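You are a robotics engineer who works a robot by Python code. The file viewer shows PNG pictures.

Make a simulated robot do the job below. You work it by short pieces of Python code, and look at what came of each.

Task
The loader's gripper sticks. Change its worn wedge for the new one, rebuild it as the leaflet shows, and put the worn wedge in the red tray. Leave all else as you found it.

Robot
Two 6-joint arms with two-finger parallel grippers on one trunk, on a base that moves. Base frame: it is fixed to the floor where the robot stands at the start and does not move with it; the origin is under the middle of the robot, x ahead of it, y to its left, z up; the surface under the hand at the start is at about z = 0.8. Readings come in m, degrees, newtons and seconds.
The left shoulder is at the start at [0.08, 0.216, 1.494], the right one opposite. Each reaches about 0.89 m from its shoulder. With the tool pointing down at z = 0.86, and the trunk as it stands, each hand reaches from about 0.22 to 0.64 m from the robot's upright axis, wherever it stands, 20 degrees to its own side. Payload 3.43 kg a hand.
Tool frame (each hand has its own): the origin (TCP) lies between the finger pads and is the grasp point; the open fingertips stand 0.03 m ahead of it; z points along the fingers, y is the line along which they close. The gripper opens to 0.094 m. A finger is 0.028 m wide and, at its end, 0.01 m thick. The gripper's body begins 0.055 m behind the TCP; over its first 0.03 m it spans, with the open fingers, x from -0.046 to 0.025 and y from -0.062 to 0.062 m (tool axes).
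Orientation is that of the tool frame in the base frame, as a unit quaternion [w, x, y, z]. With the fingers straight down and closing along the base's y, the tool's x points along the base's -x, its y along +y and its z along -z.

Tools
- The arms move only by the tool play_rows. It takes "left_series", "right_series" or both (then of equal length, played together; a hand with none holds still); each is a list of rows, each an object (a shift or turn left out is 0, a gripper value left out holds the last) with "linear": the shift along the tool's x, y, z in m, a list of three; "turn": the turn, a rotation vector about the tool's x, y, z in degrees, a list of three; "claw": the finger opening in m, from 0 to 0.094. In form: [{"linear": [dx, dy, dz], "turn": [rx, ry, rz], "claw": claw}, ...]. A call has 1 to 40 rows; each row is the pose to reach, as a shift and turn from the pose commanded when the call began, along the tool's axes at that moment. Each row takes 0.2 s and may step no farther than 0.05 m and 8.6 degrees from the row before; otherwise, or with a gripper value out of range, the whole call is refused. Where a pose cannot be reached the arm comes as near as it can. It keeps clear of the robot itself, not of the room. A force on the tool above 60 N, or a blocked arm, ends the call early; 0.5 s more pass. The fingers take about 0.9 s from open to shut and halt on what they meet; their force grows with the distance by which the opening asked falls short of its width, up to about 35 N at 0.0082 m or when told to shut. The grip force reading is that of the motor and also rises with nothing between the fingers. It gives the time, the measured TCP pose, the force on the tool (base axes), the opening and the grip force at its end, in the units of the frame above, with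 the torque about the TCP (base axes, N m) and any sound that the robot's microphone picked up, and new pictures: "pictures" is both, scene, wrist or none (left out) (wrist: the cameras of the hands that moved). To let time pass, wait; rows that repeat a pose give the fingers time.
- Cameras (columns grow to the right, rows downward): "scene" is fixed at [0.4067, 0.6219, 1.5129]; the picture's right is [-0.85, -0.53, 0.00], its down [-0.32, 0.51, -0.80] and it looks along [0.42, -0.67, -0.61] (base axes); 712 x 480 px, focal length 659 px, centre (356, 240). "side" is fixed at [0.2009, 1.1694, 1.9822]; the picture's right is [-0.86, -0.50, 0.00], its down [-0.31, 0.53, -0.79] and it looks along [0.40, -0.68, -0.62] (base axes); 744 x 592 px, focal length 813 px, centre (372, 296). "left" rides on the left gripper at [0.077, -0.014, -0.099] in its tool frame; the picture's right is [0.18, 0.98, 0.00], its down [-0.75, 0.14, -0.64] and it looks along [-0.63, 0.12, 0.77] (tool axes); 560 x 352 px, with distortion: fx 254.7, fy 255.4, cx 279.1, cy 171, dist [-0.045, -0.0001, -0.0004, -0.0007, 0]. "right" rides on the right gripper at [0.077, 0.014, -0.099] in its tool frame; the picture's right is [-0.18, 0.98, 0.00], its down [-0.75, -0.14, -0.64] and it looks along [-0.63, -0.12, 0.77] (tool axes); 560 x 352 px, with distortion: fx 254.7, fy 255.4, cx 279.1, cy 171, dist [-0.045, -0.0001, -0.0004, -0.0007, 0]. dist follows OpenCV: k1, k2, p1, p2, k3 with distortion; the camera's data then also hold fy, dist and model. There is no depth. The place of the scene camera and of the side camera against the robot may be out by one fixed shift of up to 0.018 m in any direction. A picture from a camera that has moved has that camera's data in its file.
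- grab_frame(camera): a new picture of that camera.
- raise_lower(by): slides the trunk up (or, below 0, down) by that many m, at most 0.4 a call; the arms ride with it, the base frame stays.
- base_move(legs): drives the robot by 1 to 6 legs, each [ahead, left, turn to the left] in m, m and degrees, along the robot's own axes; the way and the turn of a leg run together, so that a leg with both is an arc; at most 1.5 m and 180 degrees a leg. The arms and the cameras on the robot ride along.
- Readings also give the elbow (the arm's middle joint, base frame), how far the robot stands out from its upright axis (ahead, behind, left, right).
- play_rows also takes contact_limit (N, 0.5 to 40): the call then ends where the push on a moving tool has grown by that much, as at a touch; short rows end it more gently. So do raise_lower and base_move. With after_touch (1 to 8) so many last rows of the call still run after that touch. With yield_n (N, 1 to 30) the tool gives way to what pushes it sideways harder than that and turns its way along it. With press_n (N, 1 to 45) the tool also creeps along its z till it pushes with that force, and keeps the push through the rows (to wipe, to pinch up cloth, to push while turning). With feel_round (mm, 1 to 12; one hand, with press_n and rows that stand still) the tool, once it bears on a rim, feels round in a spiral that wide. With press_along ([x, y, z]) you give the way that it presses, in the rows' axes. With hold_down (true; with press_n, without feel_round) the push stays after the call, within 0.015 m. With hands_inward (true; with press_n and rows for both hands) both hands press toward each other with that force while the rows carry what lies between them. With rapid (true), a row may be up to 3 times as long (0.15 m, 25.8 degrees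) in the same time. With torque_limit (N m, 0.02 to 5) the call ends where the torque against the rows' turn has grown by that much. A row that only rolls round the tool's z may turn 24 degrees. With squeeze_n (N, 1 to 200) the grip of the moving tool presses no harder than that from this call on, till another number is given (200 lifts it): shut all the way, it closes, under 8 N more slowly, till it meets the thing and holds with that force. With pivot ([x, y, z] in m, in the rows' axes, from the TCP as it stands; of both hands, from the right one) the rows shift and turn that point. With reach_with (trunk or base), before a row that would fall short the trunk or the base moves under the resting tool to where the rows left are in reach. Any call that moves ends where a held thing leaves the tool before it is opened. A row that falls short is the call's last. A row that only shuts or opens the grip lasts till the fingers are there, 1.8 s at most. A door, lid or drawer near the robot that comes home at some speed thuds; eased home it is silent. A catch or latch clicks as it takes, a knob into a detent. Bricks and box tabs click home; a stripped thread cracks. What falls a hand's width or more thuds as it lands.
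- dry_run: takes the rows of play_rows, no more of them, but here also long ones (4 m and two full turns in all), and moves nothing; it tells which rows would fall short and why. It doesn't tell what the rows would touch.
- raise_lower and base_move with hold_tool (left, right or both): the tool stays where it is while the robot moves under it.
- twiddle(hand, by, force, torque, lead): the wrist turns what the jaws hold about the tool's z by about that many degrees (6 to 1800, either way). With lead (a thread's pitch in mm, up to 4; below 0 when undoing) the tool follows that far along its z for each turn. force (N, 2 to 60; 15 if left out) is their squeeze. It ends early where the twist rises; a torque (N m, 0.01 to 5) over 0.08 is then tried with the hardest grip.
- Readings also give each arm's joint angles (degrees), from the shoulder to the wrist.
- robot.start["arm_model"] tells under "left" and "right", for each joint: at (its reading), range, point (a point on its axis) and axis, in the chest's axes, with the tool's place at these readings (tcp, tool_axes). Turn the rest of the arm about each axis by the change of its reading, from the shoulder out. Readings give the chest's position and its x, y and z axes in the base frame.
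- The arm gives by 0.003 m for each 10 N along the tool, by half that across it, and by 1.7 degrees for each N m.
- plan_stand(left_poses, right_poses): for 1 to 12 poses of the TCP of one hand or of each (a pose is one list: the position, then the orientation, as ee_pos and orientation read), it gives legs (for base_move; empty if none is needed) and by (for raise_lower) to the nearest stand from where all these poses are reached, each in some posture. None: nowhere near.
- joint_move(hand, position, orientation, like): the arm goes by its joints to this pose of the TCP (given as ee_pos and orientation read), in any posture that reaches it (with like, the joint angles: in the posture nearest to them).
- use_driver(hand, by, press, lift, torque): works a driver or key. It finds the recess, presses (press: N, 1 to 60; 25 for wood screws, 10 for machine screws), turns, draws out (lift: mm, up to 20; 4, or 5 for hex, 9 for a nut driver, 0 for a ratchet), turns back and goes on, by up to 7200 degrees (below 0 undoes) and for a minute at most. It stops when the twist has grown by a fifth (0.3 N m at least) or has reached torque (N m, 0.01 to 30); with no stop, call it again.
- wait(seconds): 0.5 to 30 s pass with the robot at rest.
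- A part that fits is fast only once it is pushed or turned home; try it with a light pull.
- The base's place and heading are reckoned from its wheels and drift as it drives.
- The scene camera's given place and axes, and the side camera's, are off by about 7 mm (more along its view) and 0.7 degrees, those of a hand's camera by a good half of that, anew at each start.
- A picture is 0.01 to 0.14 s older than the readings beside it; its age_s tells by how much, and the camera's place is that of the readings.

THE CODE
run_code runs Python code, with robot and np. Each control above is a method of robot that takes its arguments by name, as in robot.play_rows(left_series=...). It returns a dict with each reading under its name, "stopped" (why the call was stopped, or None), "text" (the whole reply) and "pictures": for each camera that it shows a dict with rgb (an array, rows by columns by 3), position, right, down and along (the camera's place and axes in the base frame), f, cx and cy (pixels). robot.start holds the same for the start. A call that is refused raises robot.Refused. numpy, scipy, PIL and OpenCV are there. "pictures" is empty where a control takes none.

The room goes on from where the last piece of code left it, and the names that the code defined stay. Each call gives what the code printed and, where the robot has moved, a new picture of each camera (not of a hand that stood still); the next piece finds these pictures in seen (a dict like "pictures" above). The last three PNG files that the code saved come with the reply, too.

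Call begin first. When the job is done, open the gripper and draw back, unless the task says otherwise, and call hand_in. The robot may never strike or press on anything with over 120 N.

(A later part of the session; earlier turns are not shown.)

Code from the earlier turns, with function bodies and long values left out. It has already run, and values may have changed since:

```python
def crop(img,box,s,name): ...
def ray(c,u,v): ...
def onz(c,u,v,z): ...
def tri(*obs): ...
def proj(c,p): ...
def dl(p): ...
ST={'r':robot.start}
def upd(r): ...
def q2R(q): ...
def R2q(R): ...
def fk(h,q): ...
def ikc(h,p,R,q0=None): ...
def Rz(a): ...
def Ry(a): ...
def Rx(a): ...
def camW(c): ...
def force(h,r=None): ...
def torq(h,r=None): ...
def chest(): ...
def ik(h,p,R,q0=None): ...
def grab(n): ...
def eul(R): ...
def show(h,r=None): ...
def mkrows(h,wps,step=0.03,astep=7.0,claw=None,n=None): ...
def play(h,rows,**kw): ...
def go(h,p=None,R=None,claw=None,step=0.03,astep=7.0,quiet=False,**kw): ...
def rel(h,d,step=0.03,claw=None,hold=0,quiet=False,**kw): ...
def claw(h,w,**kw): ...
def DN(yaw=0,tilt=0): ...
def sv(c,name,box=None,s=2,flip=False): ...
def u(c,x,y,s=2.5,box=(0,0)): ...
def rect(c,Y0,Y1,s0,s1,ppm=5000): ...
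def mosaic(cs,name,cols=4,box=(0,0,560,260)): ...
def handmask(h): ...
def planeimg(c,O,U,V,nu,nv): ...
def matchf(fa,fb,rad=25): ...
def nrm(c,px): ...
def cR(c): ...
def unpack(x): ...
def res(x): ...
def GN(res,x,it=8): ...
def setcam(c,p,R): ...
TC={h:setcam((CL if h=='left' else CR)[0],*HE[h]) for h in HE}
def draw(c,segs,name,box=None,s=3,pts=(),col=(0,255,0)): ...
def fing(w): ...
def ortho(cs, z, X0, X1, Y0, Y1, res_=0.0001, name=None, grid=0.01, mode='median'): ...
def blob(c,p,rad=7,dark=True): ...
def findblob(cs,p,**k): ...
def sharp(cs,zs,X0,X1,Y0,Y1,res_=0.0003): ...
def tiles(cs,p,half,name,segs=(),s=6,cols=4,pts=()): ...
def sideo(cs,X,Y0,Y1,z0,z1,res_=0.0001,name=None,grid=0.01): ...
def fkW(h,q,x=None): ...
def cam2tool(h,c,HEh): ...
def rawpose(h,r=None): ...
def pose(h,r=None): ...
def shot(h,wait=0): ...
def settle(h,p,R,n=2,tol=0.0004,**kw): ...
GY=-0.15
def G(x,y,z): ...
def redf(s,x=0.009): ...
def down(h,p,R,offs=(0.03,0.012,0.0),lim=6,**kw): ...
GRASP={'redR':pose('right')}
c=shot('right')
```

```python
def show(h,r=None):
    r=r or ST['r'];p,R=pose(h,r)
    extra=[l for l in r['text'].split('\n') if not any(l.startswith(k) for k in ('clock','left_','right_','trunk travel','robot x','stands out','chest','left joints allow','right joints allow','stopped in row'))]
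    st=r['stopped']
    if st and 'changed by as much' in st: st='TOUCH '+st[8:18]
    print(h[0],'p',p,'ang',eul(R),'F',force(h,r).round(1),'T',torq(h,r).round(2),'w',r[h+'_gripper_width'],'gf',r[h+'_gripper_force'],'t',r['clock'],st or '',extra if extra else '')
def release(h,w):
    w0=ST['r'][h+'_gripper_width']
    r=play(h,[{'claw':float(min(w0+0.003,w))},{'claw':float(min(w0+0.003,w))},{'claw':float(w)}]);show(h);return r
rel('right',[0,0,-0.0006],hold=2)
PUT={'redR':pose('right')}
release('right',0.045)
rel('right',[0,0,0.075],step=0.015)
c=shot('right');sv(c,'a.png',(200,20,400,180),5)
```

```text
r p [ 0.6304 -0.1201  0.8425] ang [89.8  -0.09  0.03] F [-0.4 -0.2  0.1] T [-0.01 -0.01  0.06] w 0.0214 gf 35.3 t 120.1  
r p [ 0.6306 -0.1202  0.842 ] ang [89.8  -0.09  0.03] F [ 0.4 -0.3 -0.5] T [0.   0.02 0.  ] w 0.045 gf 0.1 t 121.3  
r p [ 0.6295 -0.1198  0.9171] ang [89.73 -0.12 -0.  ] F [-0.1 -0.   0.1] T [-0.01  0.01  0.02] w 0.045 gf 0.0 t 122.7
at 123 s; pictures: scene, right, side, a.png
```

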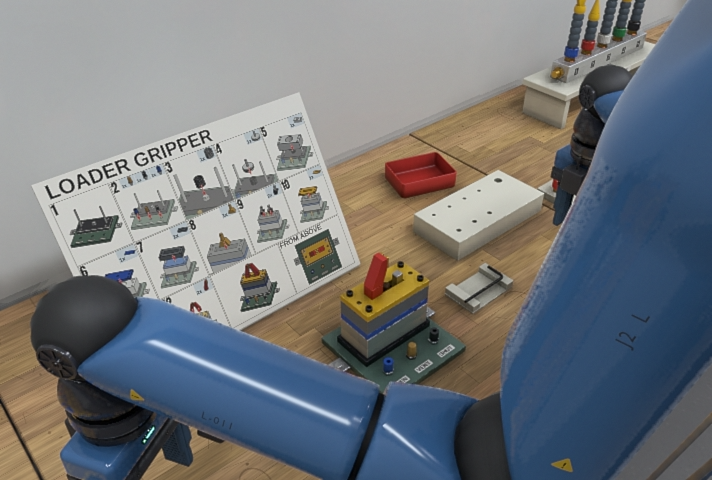

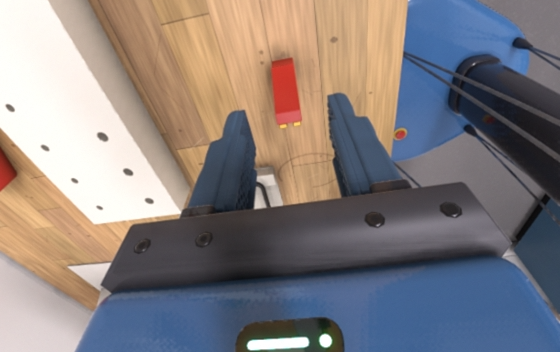

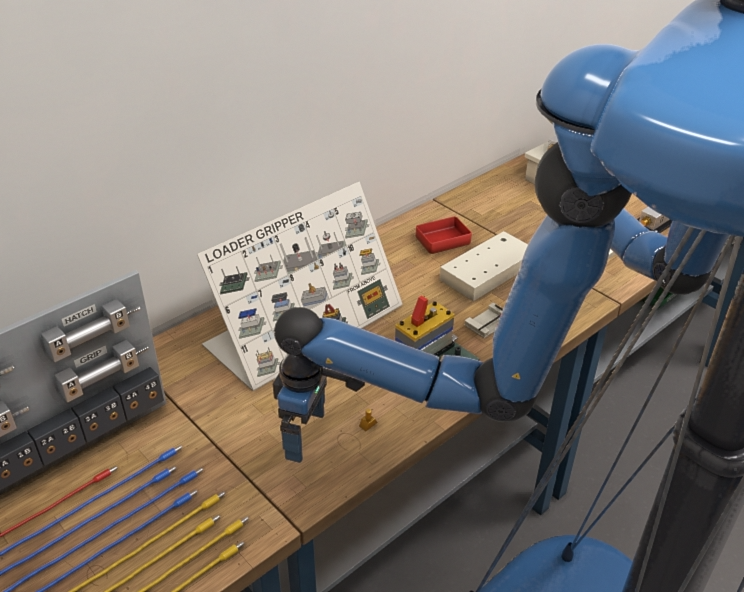

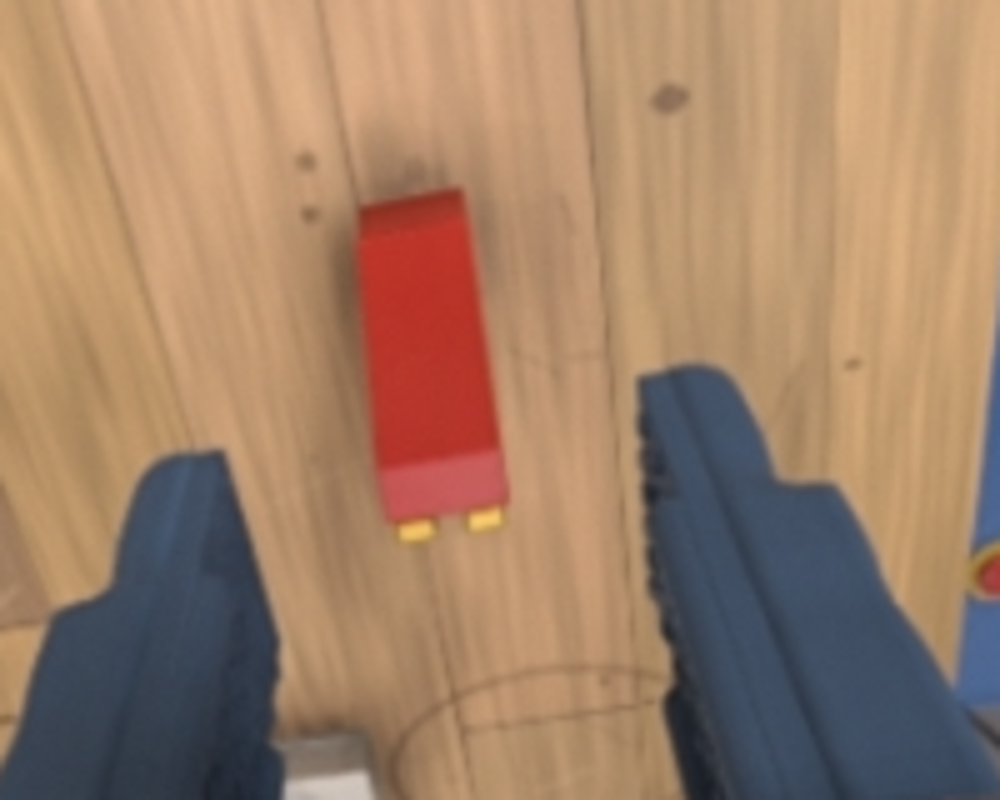

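```python
REF={'redR':c}
go('right',[0.63,-0.10,1.0],DN(45),quiet=True)
go('left',[0.66,0.42,1.02],DN(-30),claw=0.045,quiet=True)
go('left',G(0,0.022,1.015),DN(-90+GY))
c=shot('left');draw(c,[redf(1),redf(1,-0.009)],'a.png',(170,20,430,220),5)
down('left',G(0,0.022,0.946),DN(-90+GY))
c=shot('left');draw(c,[redf(1),redf(1,-0.009)],'b.png',(170,20,430,220),5)
```

```text
l p [0.7116 0.2371 1.0153] ang [-90.03  -0.01  -0.06] F [ 0.4  0.3 -0.2] T [0.   0.03 0.04] w 0.045 gf 0.1 t 129.3  
l p [0.7104 0.2375 0.9462] ang [-90.45   0.1    0.38] F [-1.3  0.4  0.4] T [0.04 0.   0.  ] w 0.045 gf 0.0 t 133.2
at 133 s; pictures: scene, right, left, side, a.png, b.png
```

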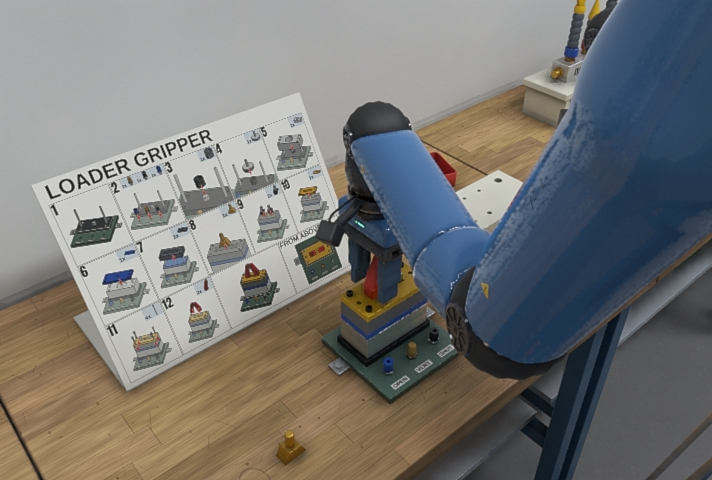

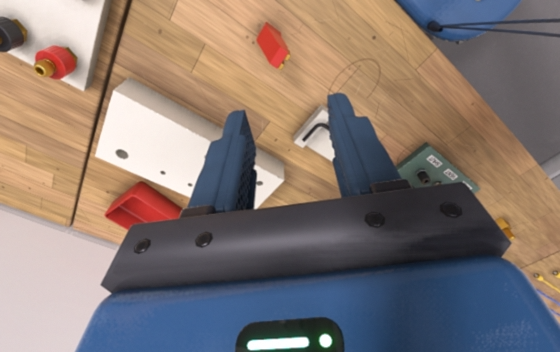

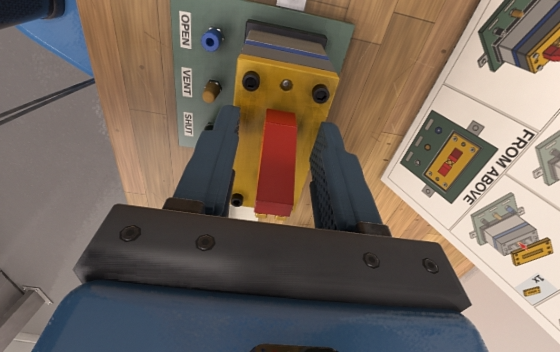

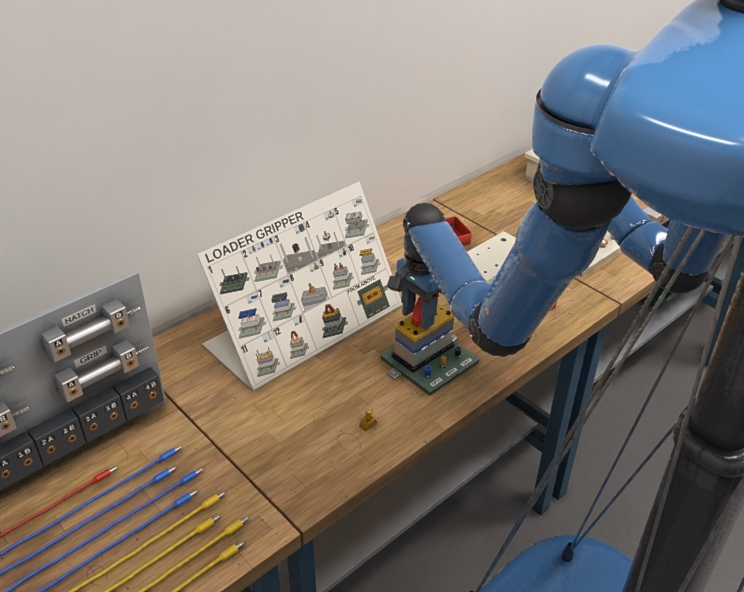

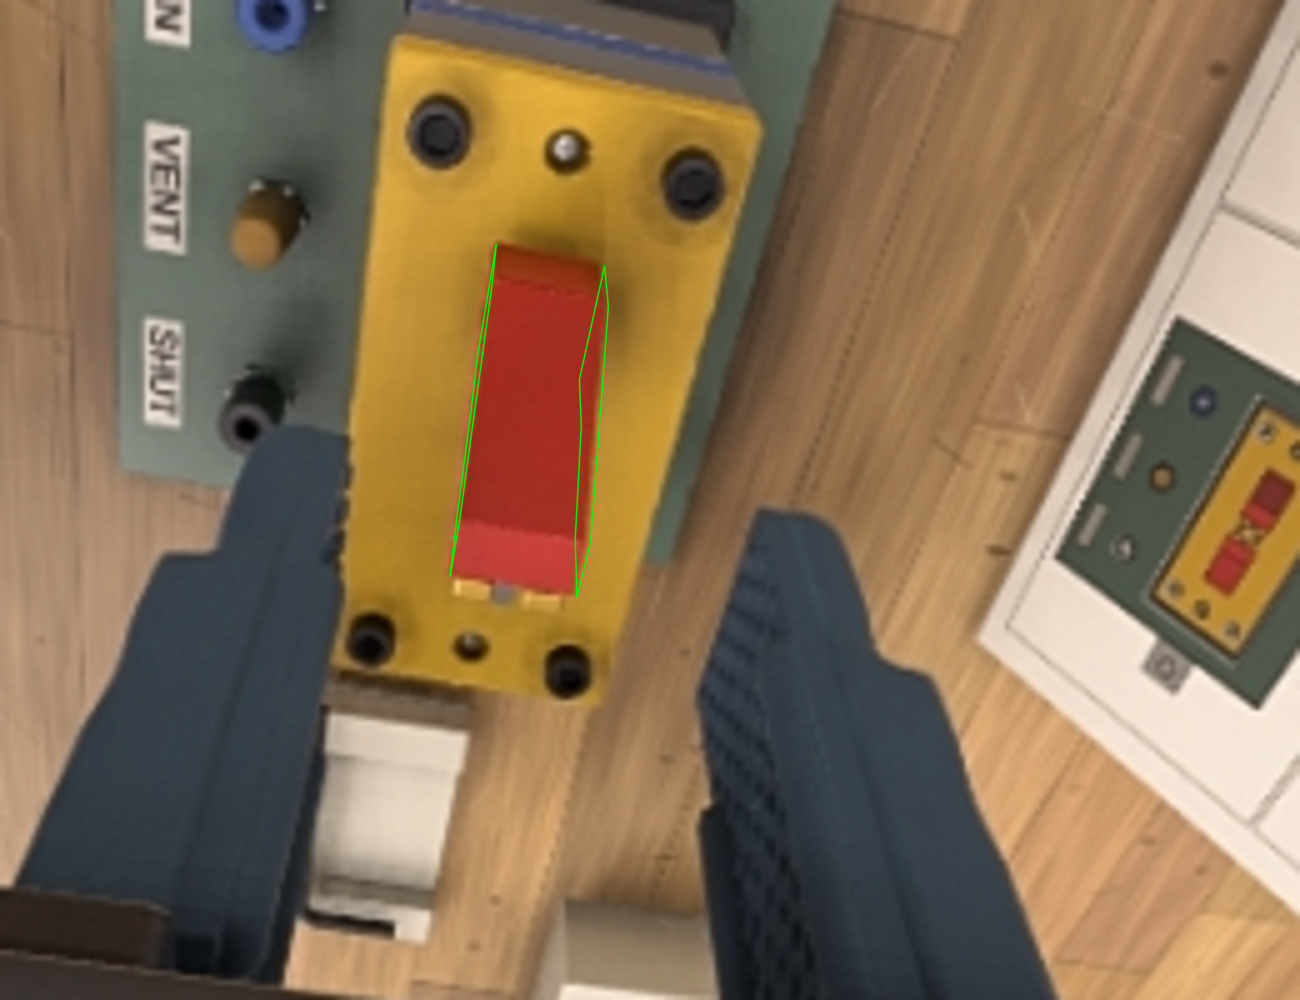

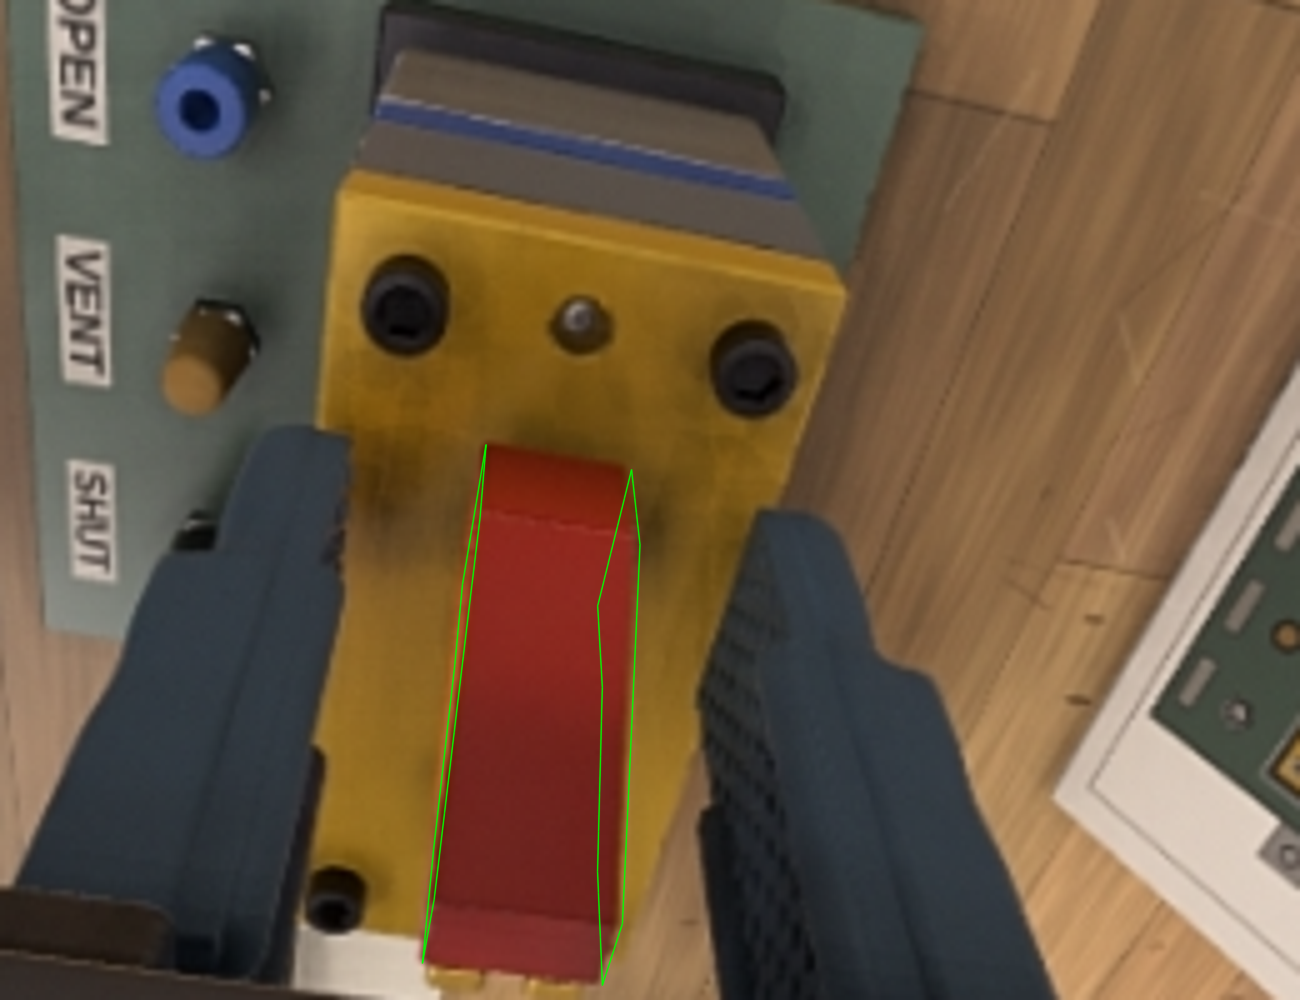

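```python
claw('left',0.0)
GRASP['redL']=pose('left');GR_redL=shot('left')
ok=False
for i in range(5):
    r=rel('left',[0,0,0.002],contact_limit=25)
    if r['stopped'] or abs(force('left')[2])>25: break
else: ok=abs(force('left')[2])<3
if ok:
    rel('left',[0,0,0.03],step=0.01,contact_limit=8)
    go('left',[0.71,0.36,1.0],DN(-90))
    go('left',[0.74,0.53,0.92],DN(-90))
    down('left',[0.74,0.53,0.848],DN(-90),offs=(0.03,0.0))
    r=rel('left',[0,0,-0.012],step=0.001,contact_limit=2.5)
```

```text
l p [0.7107 0.2371 0.9459] ang [-90.05   0.01   0.31] F [ 0.8 -0.8  0.4] T [-0.02 -0.01  0.  ] w 0.0212 gf 34.9 t 134.2  
l p [0.7104 0.2367 0.9467] ang [-90.05   0.01   0.31] F [-0.4  0.6 -2.1] T [ 0.    0.   -0.01] w 0.0212 gf 35.6 t 134.7  
l p [0.7102 0.2374 0.9467] ang [-89.98  -0.19   0.37] F [-0.1 -0.  -7.2] T [-0.04  0.05 -0.01] w 0.0212 gf 34.6 t 135.2  
l p [0.7108 0.2361 0.9521] ang [-90.04   0.12   0.38] F [ 0.4  1.3 -0.5] T [ 0.04 -0.01  0.02] w 0.0212 gf 34.4 t 135.9  ['heard: pop']
l p [0.7111 0.2362 0.954 ] ang [-90.04   0.01   0.39] F [-0.2 -0.2  0.1] T [0.02 0.01 0.  ] w 0.0212 gf 34.9 t 136.6  
l p [0.711  0.2367 0.9555] ang [-90.04  -0.05   0.42] F [-0.2 -0.1 -1.6] T [ 0.06 -0.01  0.  ] w 0.0212 gf 35.0 t 137.1  
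l p [0.7113 0.2362 0.986 ] ang [-90.01   0.     0.39] F [-0.2  0.5 -0.4] T [-0.02 -0.01  0.03] w 0.0212 gf 35.1 t 138.7  
l p [0.7091 0.3597 0.9989] ang [-90.06   0.07  -0.08] F [0.2 0.8 0.2] T [0.01 0.01 0.02] w 0.0212 gf 35.0 t 140.3  
l p [0.7399 0.531  0.9209] ang [-90.1    0.03  -0.07] F [-0.6 -1.1 -1. ] T [-0.03  0.01  0.03] w 0.0212 gf 35.5 t 142.2  
l p [0.7386 0.5297 0.8483] ang [-90.02   0.03  -0.07] F [ 0.2 -0.3 -0.2] T [ 0.01 -0.01 -0.01] w 0.0212 gf 34.8 t 146.0  
l p [0.7395 0.529  0.8409] ang [-90.05   0.03  -0.07] F [-0.7  0.1  0.8] T [0.01 0.01 0.  ] w 0.0212 gf 34.1 t 148.4 TOUCH in row 10
at 148 s; pictures: scene, left, side
```

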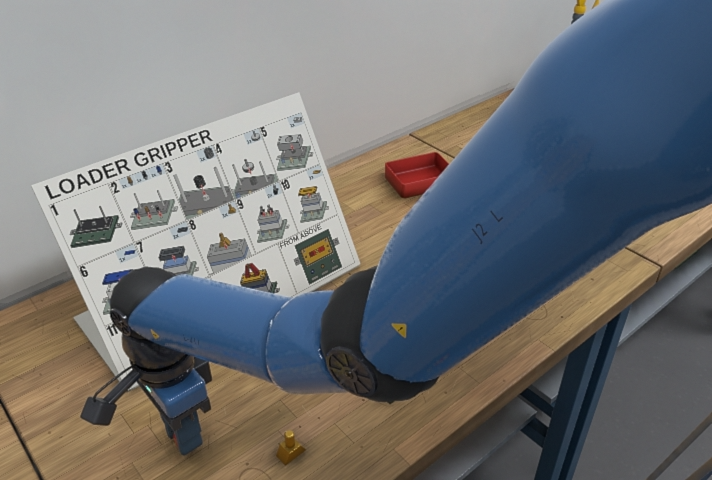

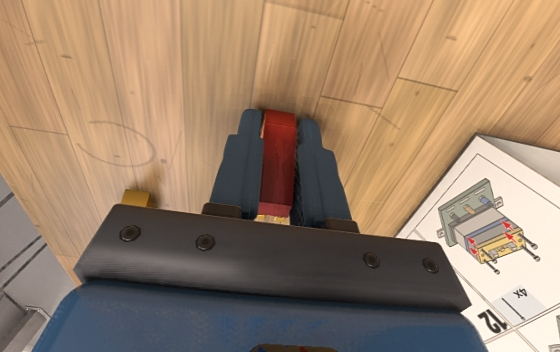

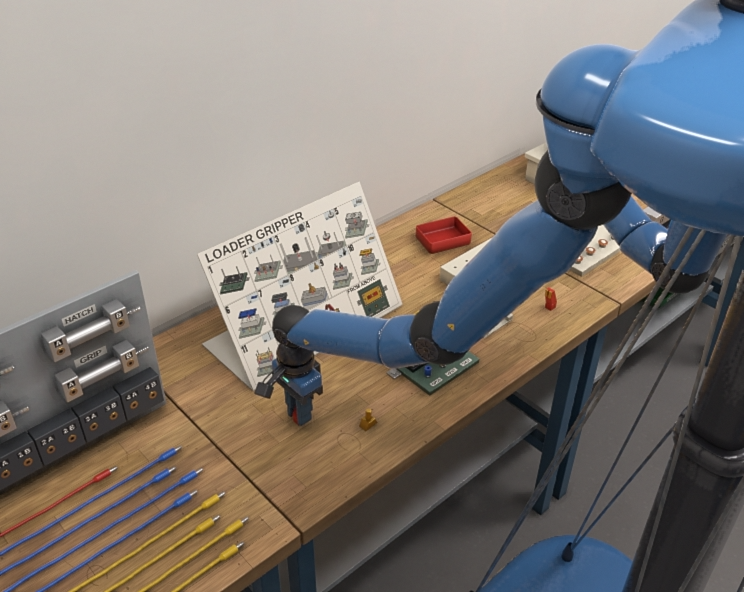

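```python
PUT['redL']=pose('left')
release('left',0.045)
rel('left',[0,0,0.075],step=0.015)
REF['redL']=shot('left')
go('left',[0.72,0.42,0.99],DN(-90),claw=0.094,quiet=True)
V1=[]
for p,y in (([0.7115,0.25,0.97],-90),([0.7115,0.21,0.975],-90),([0.695,0.235,0.97],-45),([0.69,0.215,0.97],0),([0.695,0.195,0.97],45),([0.7115,0.20,0.975],90)):
    go('left',p,DN(y),quiet=True);V1.append(shot('left',0.5))
go('left',[0.66,0.33,1.0],DN(0),quiet=True)
claw('left',0.0)
cc=shot('left');draw(TC['left']|{'rgb':cc['rgb']},fing(0.0),'c.png',(200,80,360,240),6)
tiles(V1,G(0,0,0.905),85,'a.png',s=3.5,cols=3)
ortho(V1,0.909,0.675,0.75,0.15,0.28,name='b.png');
```

```text
l p [0.7398 0.5293 0.8407] ang [-90.     0.02  -0.01] F [ 0.3  0.5 -0.3] T [ 0.03 -0.01  0.01] w 0.0446 gf 0.1 t 149.6  
l p [0.7404 0.5285 0.9162] ang [-90.07   0.14   0.01] F [-0.4  0.2 -0.8] T [0.01 0.01 0.01] w 0.0446 gf 0.1 t 151.0  
l p [0.6595 0.3294 1.0004] ang [ 0.26 -0.15 -0.06] F [ 0.2  0.4 -0.4] T [-0.02  0.02  0.  ] w 0.0 gf 27.1 t 169.8
at 170 s; pictures: scene, left, side, c.png, a.png, b.png
```

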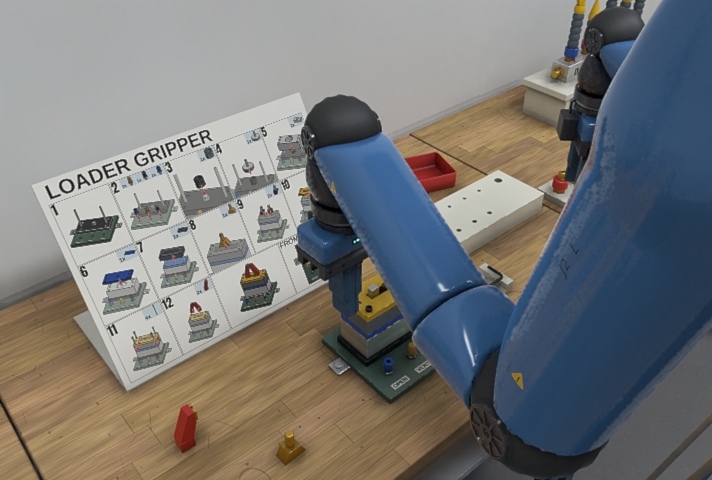

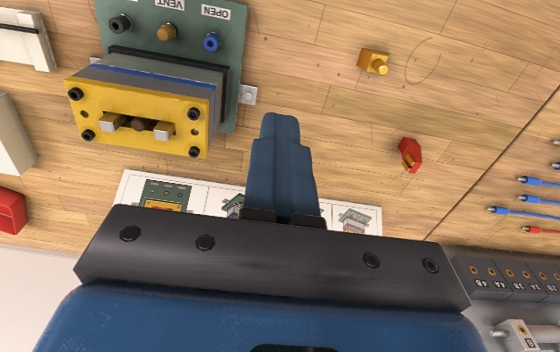

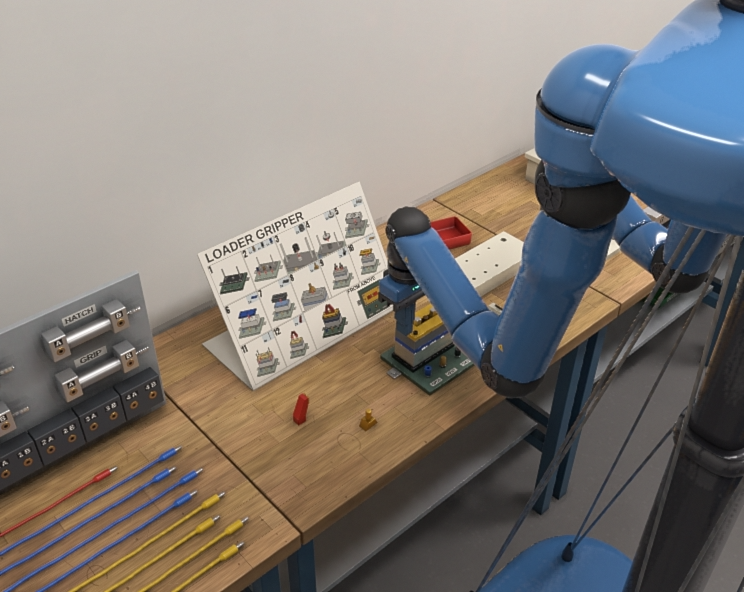

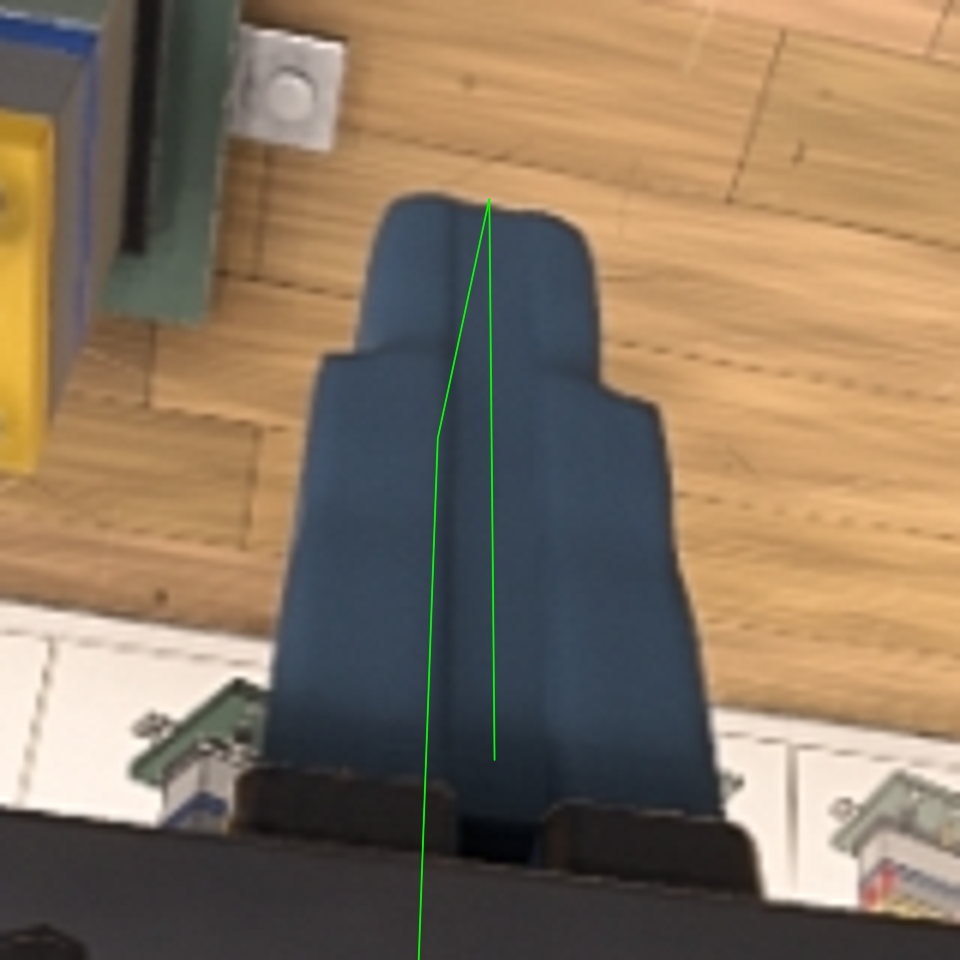

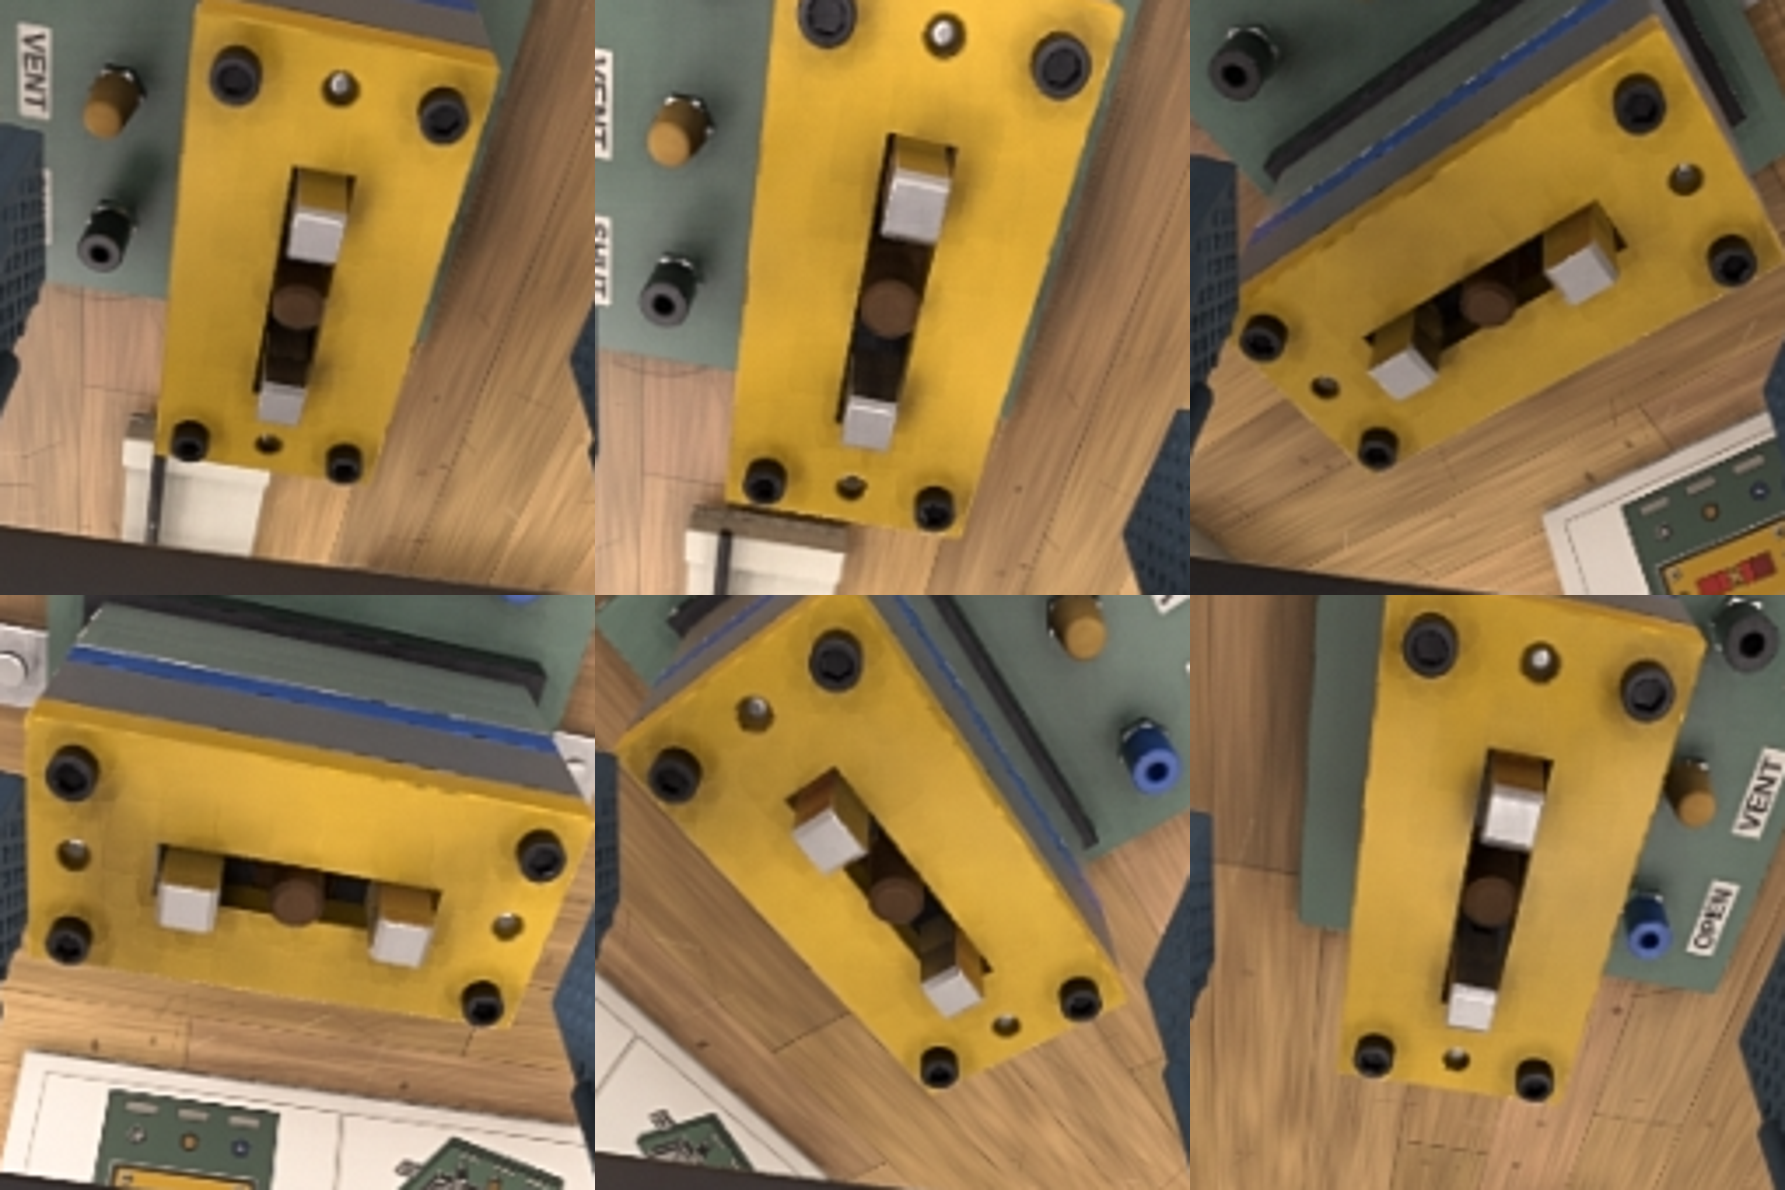

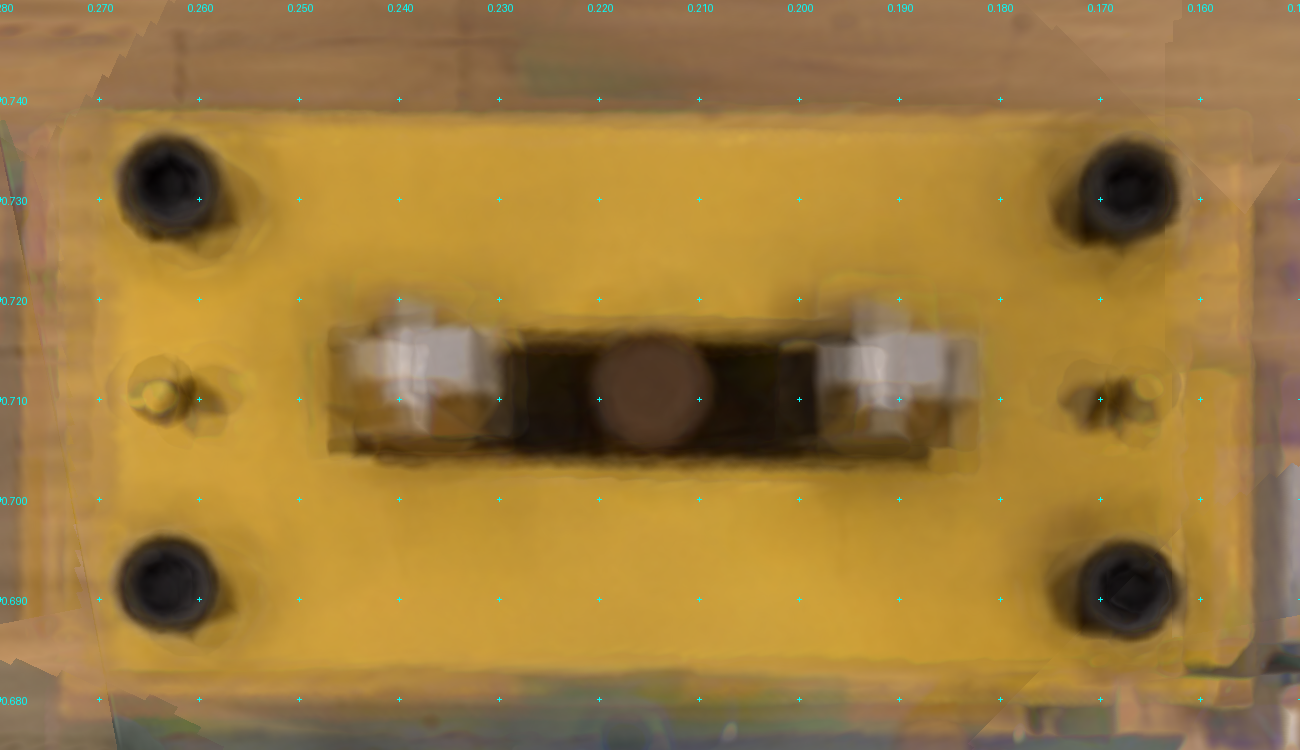

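```python
SCR={'FL':G(-0.02,0.048,0.91),'BL':G(0.02,0.048,0.91),'FR':G(-0.02,-0.048,0.91),'BR':G(0.02,-0.048,0.91)}
print(sharp(V1,np.arange(0.912,0.922,0.001),0.7045,0.7185,0.2305,0.2445))
p=SCR['FL'].copy();p[2]=0.9355
go('left',p+[0,0,0.04],DN(-90),claw=0.02)
down('left',p+[0.0005,0,0],DN(-90),offs=(0.02,0.008,0))
claw('left',0)
c=shot('left');sv(c,'a.png',(200,60,360,200),6)
def roll(h,deg,n=1,dz=0,hold=1,quiet=False,**kw):
    rows=[{'linear':[0,0,dz*i/n],'turn':[0,0,deg*i/n]} for i in range(1,n+1)];rows+=[dict(rows[-1]) for _ in range(hold)]
    r=play(h,rows,**kw)
    if not quiet: show(h)
    return r
```

```text
[(np.float64(0.912), 6, 0.557), (np.float64(0.913), 6, 0.496), (np.float64(0.914), 6, 0.403), (np.float64(0.915), 6, 0.278), (np.float64(0.916), 6, 0.189), (np.float64(0.917), 6, 0.196), (np.float64(0.918), 6, 0.293), (np.float64(0.919), 6, 0.437), (np.float64(0.92), 6, 0.59), (np.float64(0.921), 6, 0.7), (np.float64(0.922), 6, 0.762)]
l p [0.6913 0.2635 0.9738] ang [-90.24  -0.28   0.02] F [-0.1  0.5 -0.1] T [ 0.   -0.01 -0.01] w 0.02 gf 0.0 t 172.8  
l p [0.6921 0.2629 0.9354] ang [-90.01  -0.3   -0.02] F [-0.1  0.4 -0.2] T [-0.04  0.01 -0.03] w 0.02 gf 0.2 t 175.7  
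l p [0.6915 0.2632 0.9349] ang [-90.06  -0.03  -0.3 ] F [-1.9 -0.9  0.3] T [-0.    0.07  0.  ] w 0.0086 gf 34.9 t 176.6
at 177 s; pictures: scene, left, side, a.png
```

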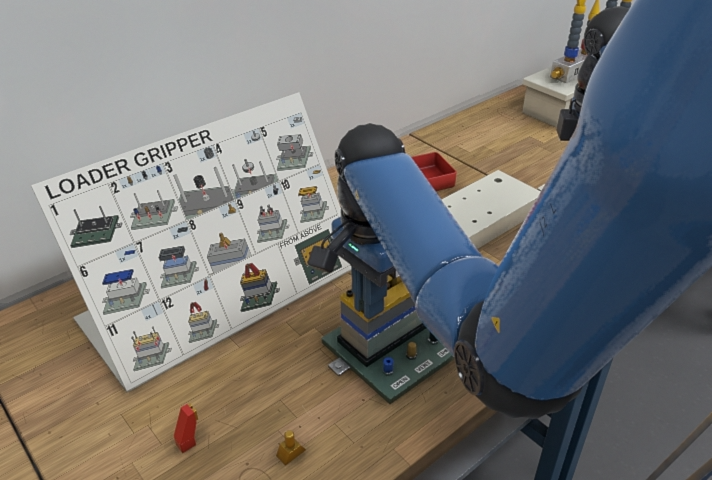

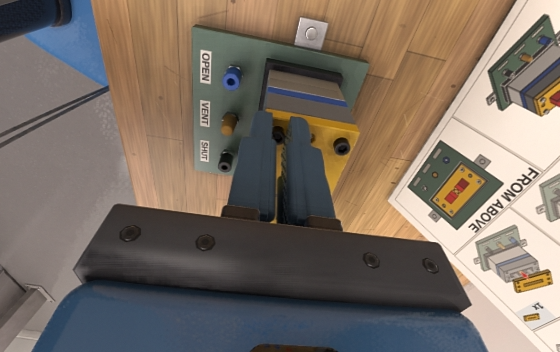

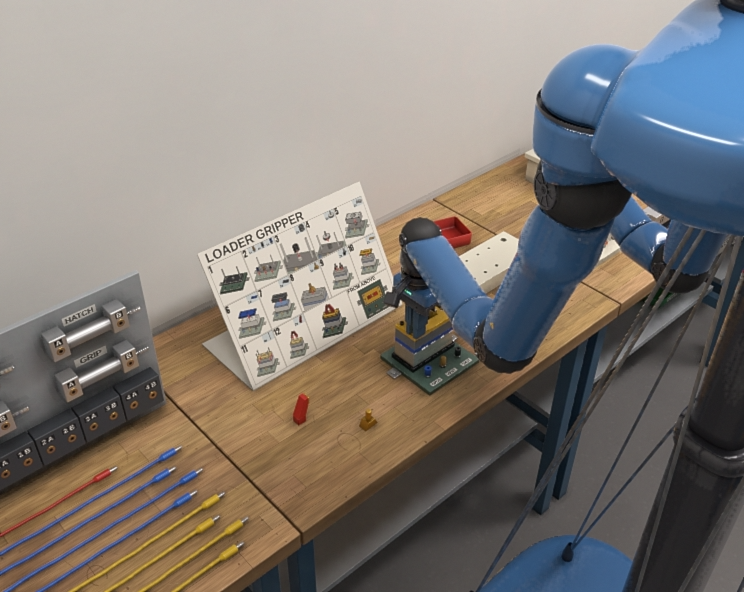

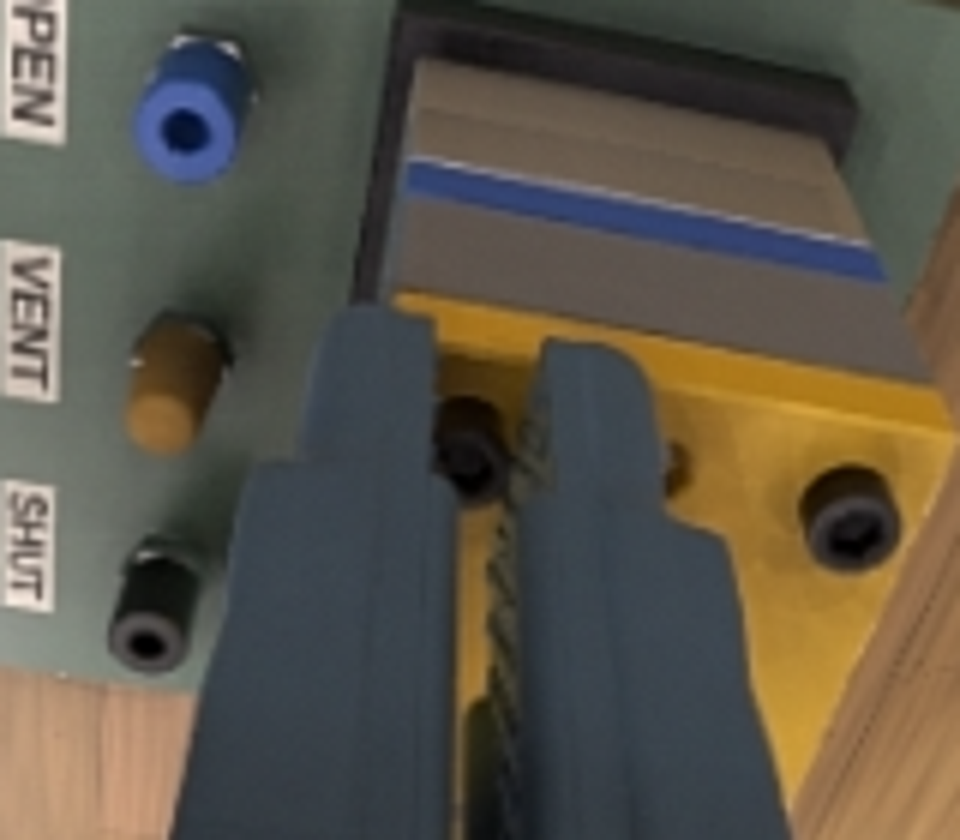

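```python
for i in range(8):
    r=roll('left',-3,hold=2)
    if abs(torq('left')[2])>0.6: break
```

```text
l p [0.6914 0.2628 0.9352] ang [-87.12   0.17  -0.08] F [-0.4  0.6  0.5] T [ 0.    0.   -0.01] w 0.0086 gf 34.8 t 177.7  
l p [0.6918 0.2626 0.9357] ang [-84.23   0.12  -0.09] F [-0.8 -0.5 -2. ] T [-0.02  0.05 -0.02] w 0.0086 gf 35.1 t 178.4  
l p [0.6911 0.2629 0.9349] ang [-81.23  -0.1    0.  ] F [-1.9 -0.1 -2.3] T [-0.    0.01 -0.03] w 0.0086 gf 34.9 t 179.1  
l p [0.6919 0.2632 0.9352] ang [-78.33  -0.23  -0.13] F [-2.5 -1.2 -2.9] T [-0.05  0.05 -0.04] w 0.0086 gf 35.1 t 179.8  
l p [0.6915 0.2627 0.9355] ang [-75.31   0.     0.23] F [-1.7 -1.1 -2.6] T [-0.03  0.03 -0.02] w 0.0086 gf 34.8 t 180.5  
l p [0.6914 0.2631 0.9354] ang [-72.19   0.06   0.09] F [-1.  -0.3 -2.2] T [-0.03  0.01  0.03] w 0.0085 gf 34.7 t 181.2  
l p [0.6915 0.2627 0.9355] ang [-69.35  -0.08   0.03] F [-2.  -0.2 -3.3] T [-0.01  0.04  0.07] w 0.0085 gf 35.1 t 181.9  
l p [0.6916 0.2627 0.9353] ang [-66.26  -0.21  -0.  ] F [-1.4 -0.9 -0.8] T [0.01 0.03 0.  ] w 0.0085 gf 35.2 t 182.6
at 183 s; pictures: scene, left, side
```

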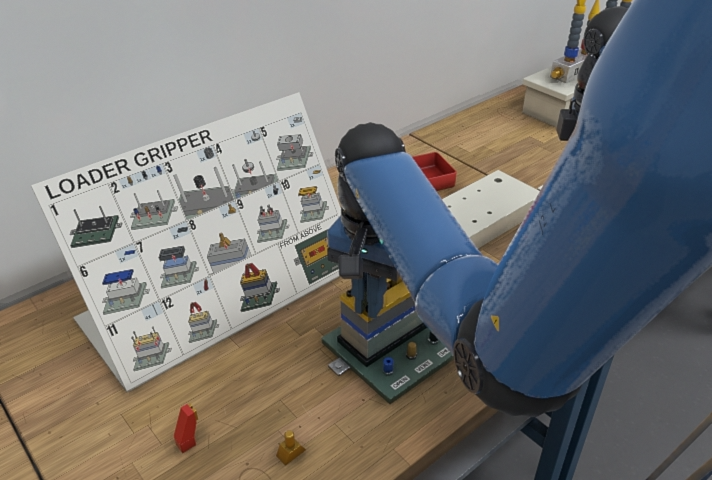

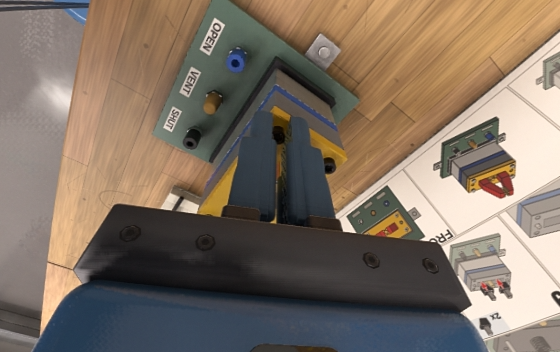

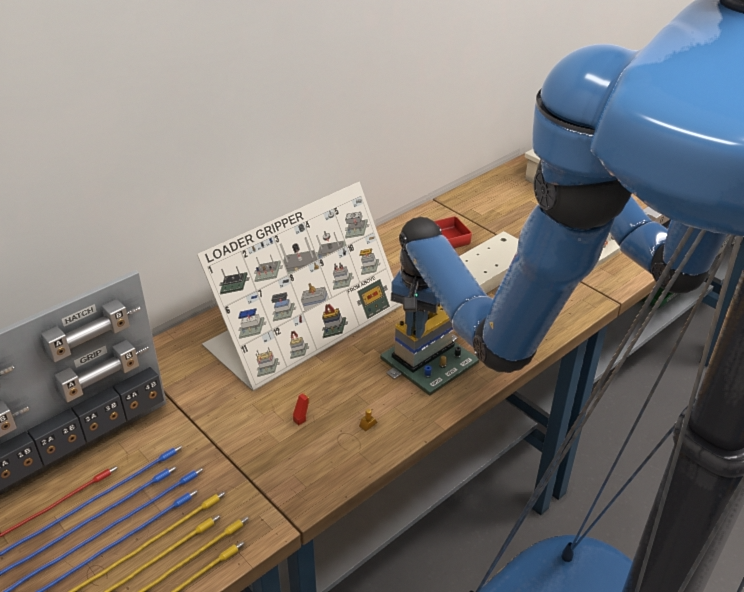

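```python
r=upd(robot.twiddle(hand='left',by=-720,force=35,lead=-1.0));show('left')
rel('left',[0,0,0.03])
go('left',[0.66,0.263,0.955],DN(0,20),claw=0.06)
c=shot('left',0.5)
def circ(p,r,n=24): return [np.array(p)+[r*np.cos(a),r*np.sin(a),0] for a in np.linspace(0,2*np.pi,n+1)]
segs=[circ(SCR[k],0.005) for k in SCR]
draw(c,segs,'a.png',(170,40,390,200),6)
```

```text
l p [0.6918 0.2625 0.9371] ang [114.03  -0.4   -0.12] F [0.2 0.1 0.6] T [ 0.01 -0.02  0.  ] w 0.0164 gf 0.1 t 228.8  ['fingers rolled: -720.0', 'strokes: 5']
l p [0.6911 0.2625 0.9676] ang [114.05  -0.33  -0.11] F [ 1.5 -0.7 -0.7] T [-0.02  0.02 -0.03] w 0.0164 gf 0.1 t 229.6  
l p [0.6601 0.2635 0.9547] ang [ 0.01 19.97  0.02] F [-0.2  0.   0.5] T [-0.05  0.   -0.02] w 0.0598 gf 0.0 t 233.6
at 234 s; pictures: scene, left, side, a.png
```

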